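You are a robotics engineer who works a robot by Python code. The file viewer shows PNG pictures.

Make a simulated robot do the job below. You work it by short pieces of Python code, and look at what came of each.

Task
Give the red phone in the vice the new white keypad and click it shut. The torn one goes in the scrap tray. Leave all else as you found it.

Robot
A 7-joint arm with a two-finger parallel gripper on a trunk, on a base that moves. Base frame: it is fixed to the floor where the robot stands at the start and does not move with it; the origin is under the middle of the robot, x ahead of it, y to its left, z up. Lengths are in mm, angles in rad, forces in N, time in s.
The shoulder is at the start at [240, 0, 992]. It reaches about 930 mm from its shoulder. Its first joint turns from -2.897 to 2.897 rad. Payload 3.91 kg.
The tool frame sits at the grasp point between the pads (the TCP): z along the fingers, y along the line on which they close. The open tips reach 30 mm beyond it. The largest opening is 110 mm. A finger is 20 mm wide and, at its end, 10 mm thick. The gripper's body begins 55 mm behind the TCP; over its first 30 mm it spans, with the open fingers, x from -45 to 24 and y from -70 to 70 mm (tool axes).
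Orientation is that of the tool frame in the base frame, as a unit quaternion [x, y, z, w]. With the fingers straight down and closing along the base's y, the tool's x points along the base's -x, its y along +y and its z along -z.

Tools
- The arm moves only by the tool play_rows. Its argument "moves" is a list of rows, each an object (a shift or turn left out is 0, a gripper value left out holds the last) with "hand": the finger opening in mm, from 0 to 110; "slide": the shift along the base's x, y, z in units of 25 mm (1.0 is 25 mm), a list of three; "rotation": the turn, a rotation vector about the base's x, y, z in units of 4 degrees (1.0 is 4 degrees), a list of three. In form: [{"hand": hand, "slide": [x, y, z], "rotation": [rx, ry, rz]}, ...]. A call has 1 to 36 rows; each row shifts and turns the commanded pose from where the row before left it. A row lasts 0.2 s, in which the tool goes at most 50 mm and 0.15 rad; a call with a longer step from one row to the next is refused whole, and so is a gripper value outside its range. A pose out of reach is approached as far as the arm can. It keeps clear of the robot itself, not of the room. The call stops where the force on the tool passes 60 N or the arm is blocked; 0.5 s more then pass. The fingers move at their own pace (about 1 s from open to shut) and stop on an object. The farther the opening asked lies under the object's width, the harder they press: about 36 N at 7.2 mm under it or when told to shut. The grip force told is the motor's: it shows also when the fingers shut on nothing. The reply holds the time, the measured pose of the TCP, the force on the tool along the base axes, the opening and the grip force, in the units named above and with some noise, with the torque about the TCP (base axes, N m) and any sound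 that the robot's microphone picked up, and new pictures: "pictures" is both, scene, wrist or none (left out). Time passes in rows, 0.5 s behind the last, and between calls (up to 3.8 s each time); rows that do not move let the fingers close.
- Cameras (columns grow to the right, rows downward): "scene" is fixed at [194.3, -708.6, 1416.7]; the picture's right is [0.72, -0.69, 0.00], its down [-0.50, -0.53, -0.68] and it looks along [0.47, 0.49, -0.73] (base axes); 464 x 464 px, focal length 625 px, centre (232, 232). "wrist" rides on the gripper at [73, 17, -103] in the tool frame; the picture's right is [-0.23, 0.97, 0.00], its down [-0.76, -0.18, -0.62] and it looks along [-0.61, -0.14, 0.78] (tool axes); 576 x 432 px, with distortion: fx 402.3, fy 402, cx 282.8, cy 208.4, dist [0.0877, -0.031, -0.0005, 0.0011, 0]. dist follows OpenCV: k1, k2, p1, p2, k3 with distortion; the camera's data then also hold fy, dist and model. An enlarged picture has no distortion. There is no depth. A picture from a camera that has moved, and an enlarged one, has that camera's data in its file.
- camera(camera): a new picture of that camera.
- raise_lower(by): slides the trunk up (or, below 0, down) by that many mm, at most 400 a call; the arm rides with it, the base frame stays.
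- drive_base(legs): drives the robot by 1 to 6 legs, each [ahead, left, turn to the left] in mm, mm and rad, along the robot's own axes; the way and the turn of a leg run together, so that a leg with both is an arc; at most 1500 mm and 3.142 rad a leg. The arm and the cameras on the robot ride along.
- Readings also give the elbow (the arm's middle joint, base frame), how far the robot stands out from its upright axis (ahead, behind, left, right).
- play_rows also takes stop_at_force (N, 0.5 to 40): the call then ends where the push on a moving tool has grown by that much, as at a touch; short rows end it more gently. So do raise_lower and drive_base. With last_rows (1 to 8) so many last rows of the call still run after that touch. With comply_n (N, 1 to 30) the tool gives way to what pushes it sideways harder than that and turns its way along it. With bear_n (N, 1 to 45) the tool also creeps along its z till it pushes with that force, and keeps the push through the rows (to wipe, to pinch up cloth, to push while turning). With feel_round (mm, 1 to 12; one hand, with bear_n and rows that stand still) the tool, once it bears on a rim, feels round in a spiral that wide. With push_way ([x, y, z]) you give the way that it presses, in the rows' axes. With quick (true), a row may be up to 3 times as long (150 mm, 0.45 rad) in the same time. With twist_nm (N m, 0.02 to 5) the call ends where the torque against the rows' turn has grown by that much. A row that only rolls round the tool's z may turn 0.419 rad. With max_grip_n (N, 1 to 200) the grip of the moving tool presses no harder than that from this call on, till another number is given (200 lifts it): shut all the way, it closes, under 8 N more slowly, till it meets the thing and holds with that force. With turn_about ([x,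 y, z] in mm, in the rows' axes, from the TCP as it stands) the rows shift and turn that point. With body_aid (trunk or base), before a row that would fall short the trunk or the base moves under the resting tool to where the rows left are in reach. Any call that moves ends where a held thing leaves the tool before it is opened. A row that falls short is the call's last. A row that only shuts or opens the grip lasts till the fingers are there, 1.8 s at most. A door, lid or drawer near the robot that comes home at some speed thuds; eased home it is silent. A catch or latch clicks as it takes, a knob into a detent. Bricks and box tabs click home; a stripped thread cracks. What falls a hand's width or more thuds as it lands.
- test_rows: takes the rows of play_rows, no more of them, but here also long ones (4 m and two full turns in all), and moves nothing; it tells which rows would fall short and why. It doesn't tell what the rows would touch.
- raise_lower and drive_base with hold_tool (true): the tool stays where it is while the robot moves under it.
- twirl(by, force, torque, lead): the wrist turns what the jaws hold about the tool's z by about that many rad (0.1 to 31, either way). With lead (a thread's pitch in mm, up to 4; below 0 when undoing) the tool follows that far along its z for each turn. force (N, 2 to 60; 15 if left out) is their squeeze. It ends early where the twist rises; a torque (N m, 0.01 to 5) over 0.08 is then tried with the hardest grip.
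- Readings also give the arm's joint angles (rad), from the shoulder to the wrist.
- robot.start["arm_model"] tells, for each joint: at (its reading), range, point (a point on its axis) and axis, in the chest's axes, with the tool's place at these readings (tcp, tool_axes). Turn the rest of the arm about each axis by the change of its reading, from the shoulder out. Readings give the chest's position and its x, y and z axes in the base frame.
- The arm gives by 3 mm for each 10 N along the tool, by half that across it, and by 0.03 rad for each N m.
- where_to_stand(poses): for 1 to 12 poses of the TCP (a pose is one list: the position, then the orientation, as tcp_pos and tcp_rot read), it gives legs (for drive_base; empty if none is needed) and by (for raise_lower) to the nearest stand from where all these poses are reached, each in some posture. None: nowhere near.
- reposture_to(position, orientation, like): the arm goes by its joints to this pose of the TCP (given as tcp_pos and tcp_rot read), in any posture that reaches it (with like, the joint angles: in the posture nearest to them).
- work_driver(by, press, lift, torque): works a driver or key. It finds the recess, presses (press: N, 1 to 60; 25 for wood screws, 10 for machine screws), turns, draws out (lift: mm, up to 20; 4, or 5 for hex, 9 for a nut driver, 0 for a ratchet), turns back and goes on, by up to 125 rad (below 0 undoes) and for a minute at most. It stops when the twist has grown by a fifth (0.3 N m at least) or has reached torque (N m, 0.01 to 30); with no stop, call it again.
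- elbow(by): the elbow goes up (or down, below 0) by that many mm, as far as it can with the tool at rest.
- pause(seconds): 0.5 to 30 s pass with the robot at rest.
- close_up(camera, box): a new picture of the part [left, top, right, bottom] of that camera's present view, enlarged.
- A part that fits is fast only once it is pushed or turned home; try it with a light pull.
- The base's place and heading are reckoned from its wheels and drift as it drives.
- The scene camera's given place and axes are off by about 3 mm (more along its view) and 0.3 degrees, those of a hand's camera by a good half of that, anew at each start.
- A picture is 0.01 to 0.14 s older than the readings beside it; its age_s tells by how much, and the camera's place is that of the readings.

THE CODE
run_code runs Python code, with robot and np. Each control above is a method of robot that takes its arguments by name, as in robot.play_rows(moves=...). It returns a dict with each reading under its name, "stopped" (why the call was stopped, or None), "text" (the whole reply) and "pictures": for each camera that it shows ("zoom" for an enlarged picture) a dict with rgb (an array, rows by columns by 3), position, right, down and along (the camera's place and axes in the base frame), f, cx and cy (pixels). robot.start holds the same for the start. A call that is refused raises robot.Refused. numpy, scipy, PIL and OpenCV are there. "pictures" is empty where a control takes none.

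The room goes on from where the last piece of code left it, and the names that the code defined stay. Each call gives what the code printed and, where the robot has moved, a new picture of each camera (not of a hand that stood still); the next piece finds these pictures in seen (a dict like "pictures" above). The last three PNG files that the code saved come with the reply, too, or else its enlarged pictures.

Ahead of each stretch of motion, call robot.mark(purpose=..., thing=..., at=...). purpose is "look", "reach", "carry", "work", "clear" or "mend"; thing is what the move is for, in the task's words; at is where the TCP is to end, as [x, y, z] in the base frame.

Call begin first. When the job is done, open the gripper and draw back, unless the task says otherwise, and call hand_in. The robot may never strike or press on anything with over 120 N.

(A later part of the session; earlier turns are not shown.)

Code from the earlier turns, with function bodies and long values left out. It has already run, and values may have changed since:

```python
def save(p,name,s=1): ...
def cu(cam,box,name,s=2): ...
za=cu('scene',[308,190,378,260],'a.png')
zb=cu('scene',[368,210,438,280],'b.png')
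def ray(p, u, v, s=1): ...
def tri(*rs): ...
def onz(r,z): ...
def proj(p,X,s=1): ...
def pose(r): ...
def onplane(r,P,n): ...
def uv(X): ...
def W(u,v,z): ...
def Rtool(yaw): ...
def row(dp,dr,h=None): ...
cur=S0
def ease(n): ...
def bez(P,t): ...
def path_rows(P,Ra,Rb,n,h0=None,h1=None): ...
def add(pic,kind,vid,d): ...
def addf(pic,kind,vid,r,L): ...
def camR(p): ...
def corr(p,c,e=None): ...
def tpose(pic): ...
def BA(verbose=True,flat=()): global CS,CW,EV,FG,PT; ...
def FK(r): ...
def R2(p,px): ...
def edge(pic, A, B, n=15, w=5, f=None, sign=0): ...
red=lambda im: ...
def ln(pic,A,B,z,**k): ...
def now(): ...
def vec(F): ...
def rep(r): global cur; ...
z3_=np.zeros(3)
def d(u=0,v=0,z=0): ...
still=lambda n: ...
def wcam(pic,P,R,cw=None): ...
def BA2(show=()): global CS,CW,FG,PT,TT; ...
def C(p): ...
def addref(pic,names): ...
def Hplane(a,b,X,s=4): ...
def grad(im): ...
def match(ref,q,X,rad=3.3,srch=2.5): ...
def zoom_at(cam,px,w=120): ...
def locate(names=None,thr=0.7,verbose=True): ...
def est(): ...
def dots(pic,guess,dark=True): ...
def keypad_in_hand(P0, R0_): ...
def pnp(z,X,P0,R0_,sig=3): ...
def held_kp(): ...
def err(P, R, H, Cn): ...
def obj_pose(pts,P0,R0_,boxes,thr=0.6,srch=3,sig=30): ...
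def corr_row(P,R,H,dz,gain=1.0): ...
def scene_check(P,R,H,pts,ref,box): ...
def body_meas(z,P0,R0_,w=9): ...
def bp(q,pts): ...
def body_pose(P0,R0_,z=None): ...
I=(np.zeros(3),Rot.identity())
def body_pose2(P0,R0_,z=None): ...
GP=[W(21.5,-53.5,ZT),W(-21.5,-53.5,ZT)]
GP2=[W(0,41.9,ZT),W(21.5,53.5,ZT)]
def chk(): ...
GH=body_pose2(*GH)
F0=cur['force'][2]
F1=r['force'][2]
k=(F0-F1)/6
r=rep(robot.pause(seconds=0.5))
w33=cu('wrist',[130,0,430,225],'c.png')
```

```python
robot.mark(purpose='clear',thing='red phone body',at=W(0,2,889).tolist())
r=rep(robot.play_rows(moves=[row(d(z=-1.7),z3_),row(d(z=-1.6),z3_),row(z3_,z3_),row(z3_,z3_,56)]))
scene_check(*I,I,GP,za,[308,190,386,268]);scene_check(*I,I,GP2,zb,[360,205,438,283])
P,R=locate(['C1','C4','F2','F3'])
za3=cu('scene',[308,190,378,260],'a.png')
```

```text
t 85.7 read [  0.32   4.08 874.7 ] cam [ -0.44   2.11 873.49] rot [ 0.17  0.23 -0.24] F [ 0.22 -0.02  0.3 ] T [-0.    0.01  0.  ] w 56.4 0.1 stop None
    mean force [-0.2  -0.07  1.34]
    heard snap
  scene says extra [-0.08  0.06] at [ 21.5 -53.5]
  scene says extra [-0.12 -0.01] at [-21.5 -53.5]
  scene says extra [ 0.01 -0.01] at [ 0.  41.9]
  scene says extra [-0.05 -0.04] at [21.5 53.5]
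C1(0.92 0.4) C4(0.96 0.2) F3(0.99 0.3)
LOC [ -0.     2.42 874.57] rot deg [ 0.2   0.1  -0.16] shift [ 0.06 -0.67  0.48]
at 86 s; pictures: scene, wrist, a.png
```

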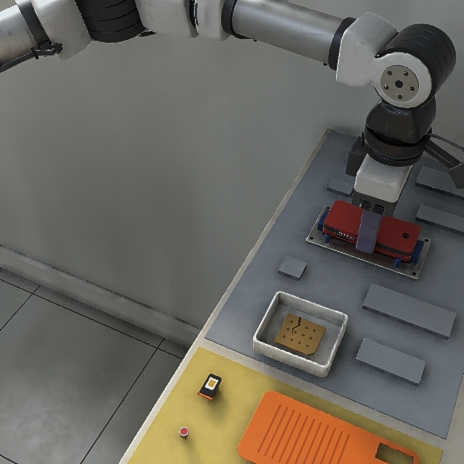

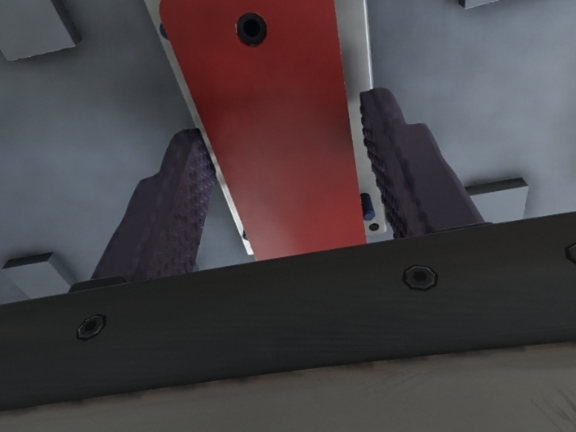

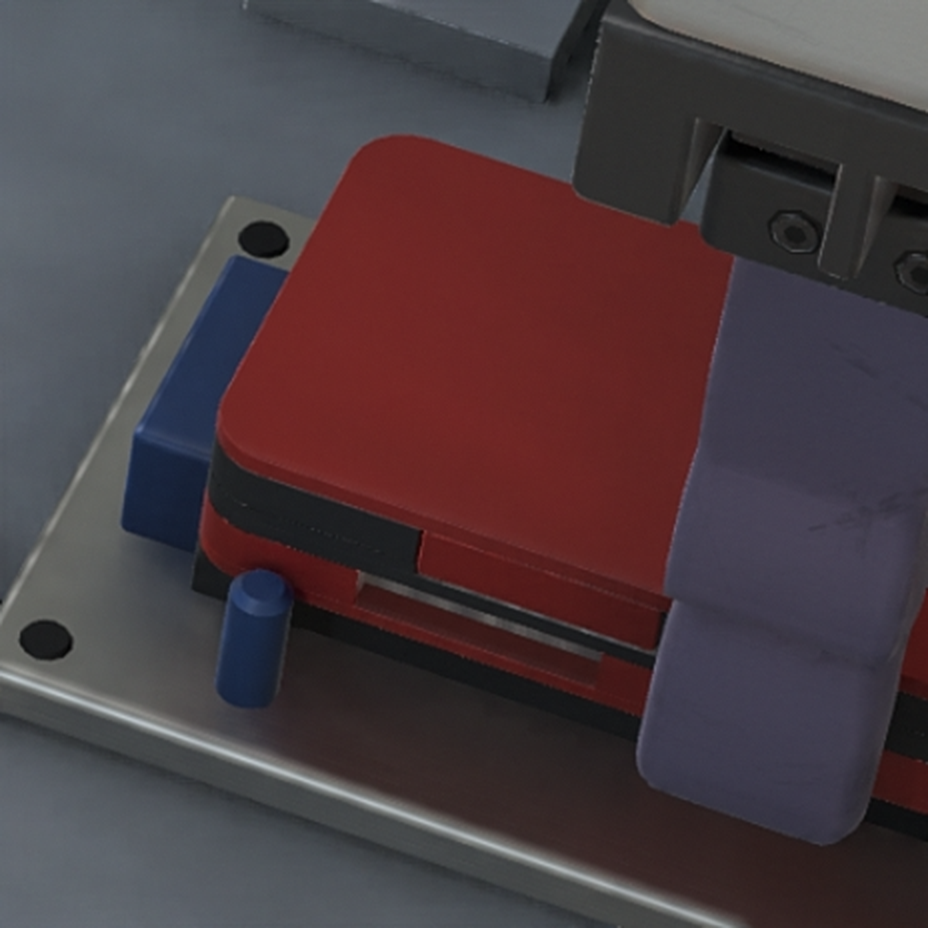

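```python
robot.mark(purpose='reach',thing='red phone back cover',at=W(0,0.5,884).tolist())
r=rep(robot.play_rows(moves=[row(d(z=3),z3_),row(d(0,-0.7,6),z3_),row(d(0,-0.7,4.5),z3_),row(d(0,-0.5,1),z3_,26),row(d(z=-0.5),z3_)]))
robot.mark(purpose='work',thing='red phone back cover',at=W(0,0.5,884).tolist())
r=rep(robot.play_rows(moves=[row(d(z=-2),z3_) for _ in range(8)],stop_at_force=20))
scene_check(*I,I,GP,za,[308,190,386,268]);scene_check(*I,I,GP2,zb,[360,205,438,283])
s34=cu('scene',[315,175,425,285],'a.png')
```

```text
t 86.9 read [ -0.7    1.35 888.1 ] cam [ -0.46  -0.37 889.01] rot [ 0.18  0.27 -0.21] F [0.05 0.44 0.  ] T [-0.01 -0.   -0.02] w 25.9 0.2 stop None
t 89.2 read [ -0.38   2.22 884.6 ] cam [ -0.51   0.71 884.35] rot [-0.27  0.32 -0.11] F [0.25 0.2  3.  ] T [-0.01 -0.   -0.01] w 25.9 0.0 stop stopped in row 8: the force on the tool changed by as much as was asked; the commanded pose now lies on the row's line, as far along as the tool got
    stopped in row 8 the force on the tool changed by as much as was asked; the commanded pose now lies on the row's line, as far along as the tool got
  scene says extra [-0.09  0.06] at [ 21.5 -53.5]
  scene says extra [-0.17  0.02] at [-21.5 -53.5]
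  scene says extra [-0.02 -0.02] at [ 0.  41.9]
  scene says extra [-0.01 -0.04] at [21.5 53.5]
at 89 s; pictures: scene, wrist, a.png
```

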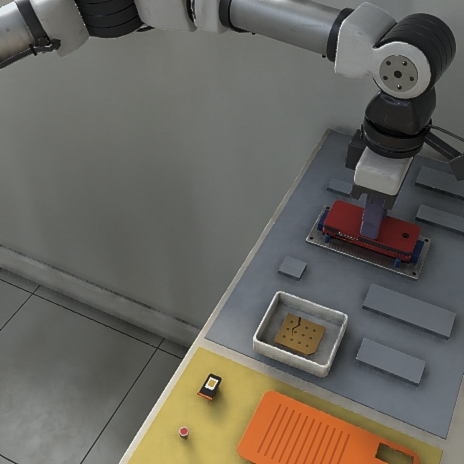

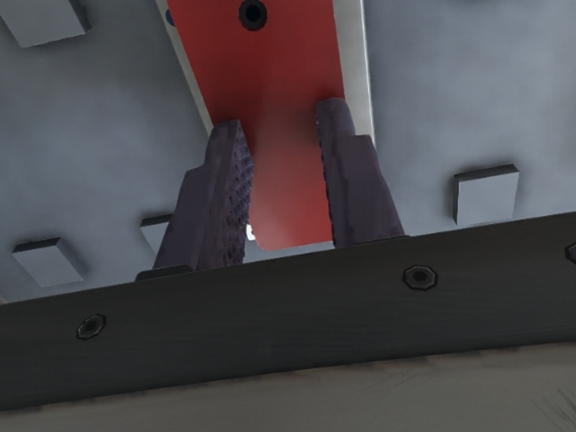

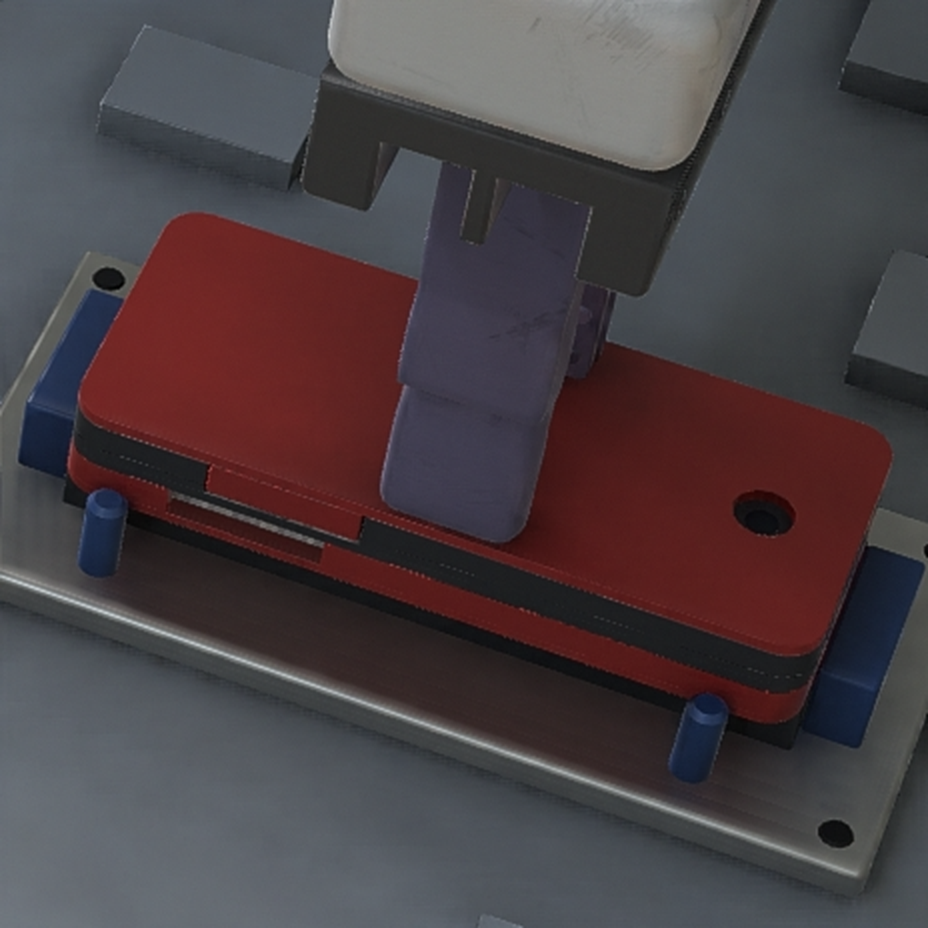

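```python
P,R=est();tgt=W(-20,-70,1010)
rows=path_rows([P,P+d(z=80),tgt],R,R,9)
for x in rows[2:]: x['hand']=100.
robot.mark(purpose='clear',thing='red phone',at=tgt.tolist())
r=rep(robot.play_rows(moves=rows))
scene_check(*I,I,GP,za,[308,190,386,268]);scene_check(*I,I,GP2,zb,[360,205,438,283])
cu('scene',[295,170,445,320],'a.png');cu('scene',[150,250,464,464],'b.png');
```

```text
t 91.2 read [ -19.38  -70.46 1009.7 ] cam [ -19.28  -72.36 1008.06] rot [-0.04  0.06 -0.23] F [-0.91  0.73 -0.5 ] T [ 0.   -0.03  0.03] w 100.6 0.1 stop None
  scene says extra [-0.08  0.05] at [ 21.5 -53.5]
  scene says extra [-0.13 -0.  ] at [-21.5 -53.5]
  scene says extra [ 0.03 -0.  ] at [ 0.  41.9]
  scene says extra [-0.03 -0.03] at [21.5 53.5]
at 91 s; pictures: scene, wrist, a.png, b.png
```

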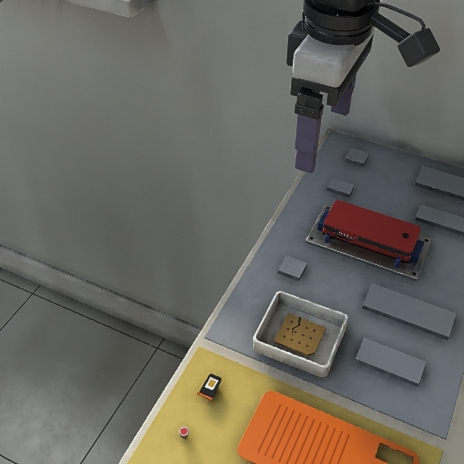

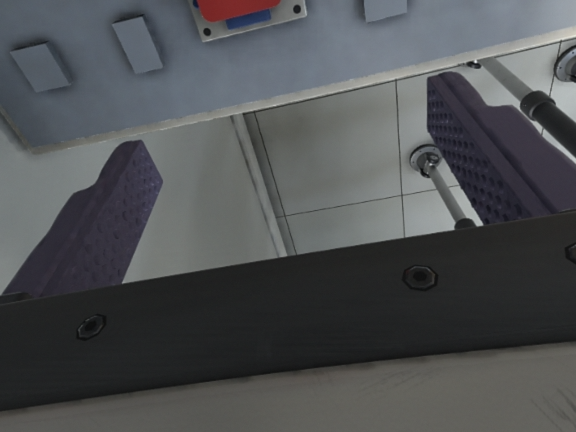

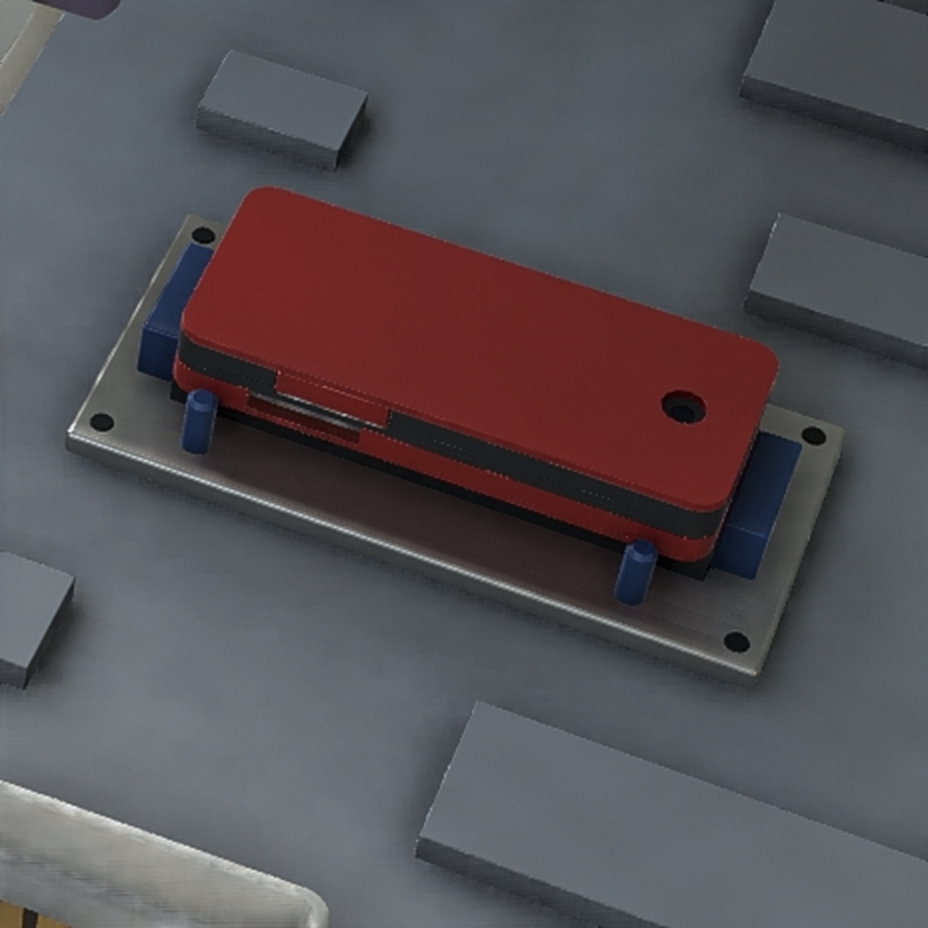

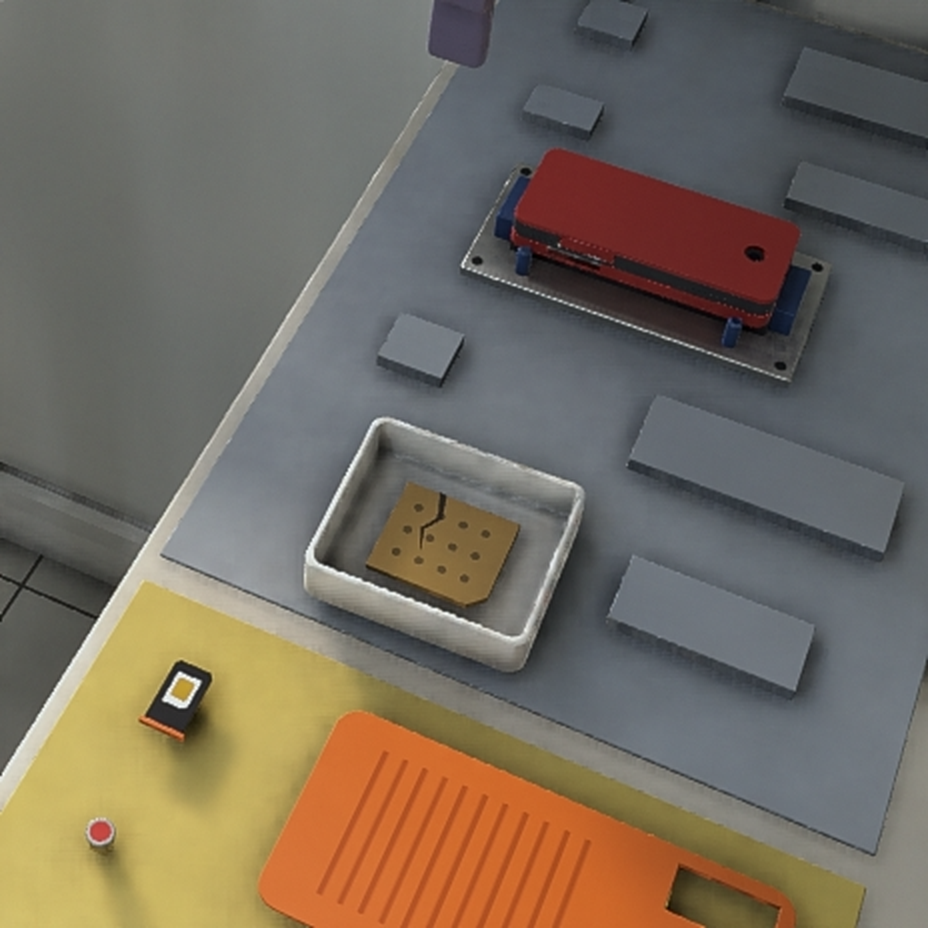

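Request:
hand_in()

```text
Handed in.
```

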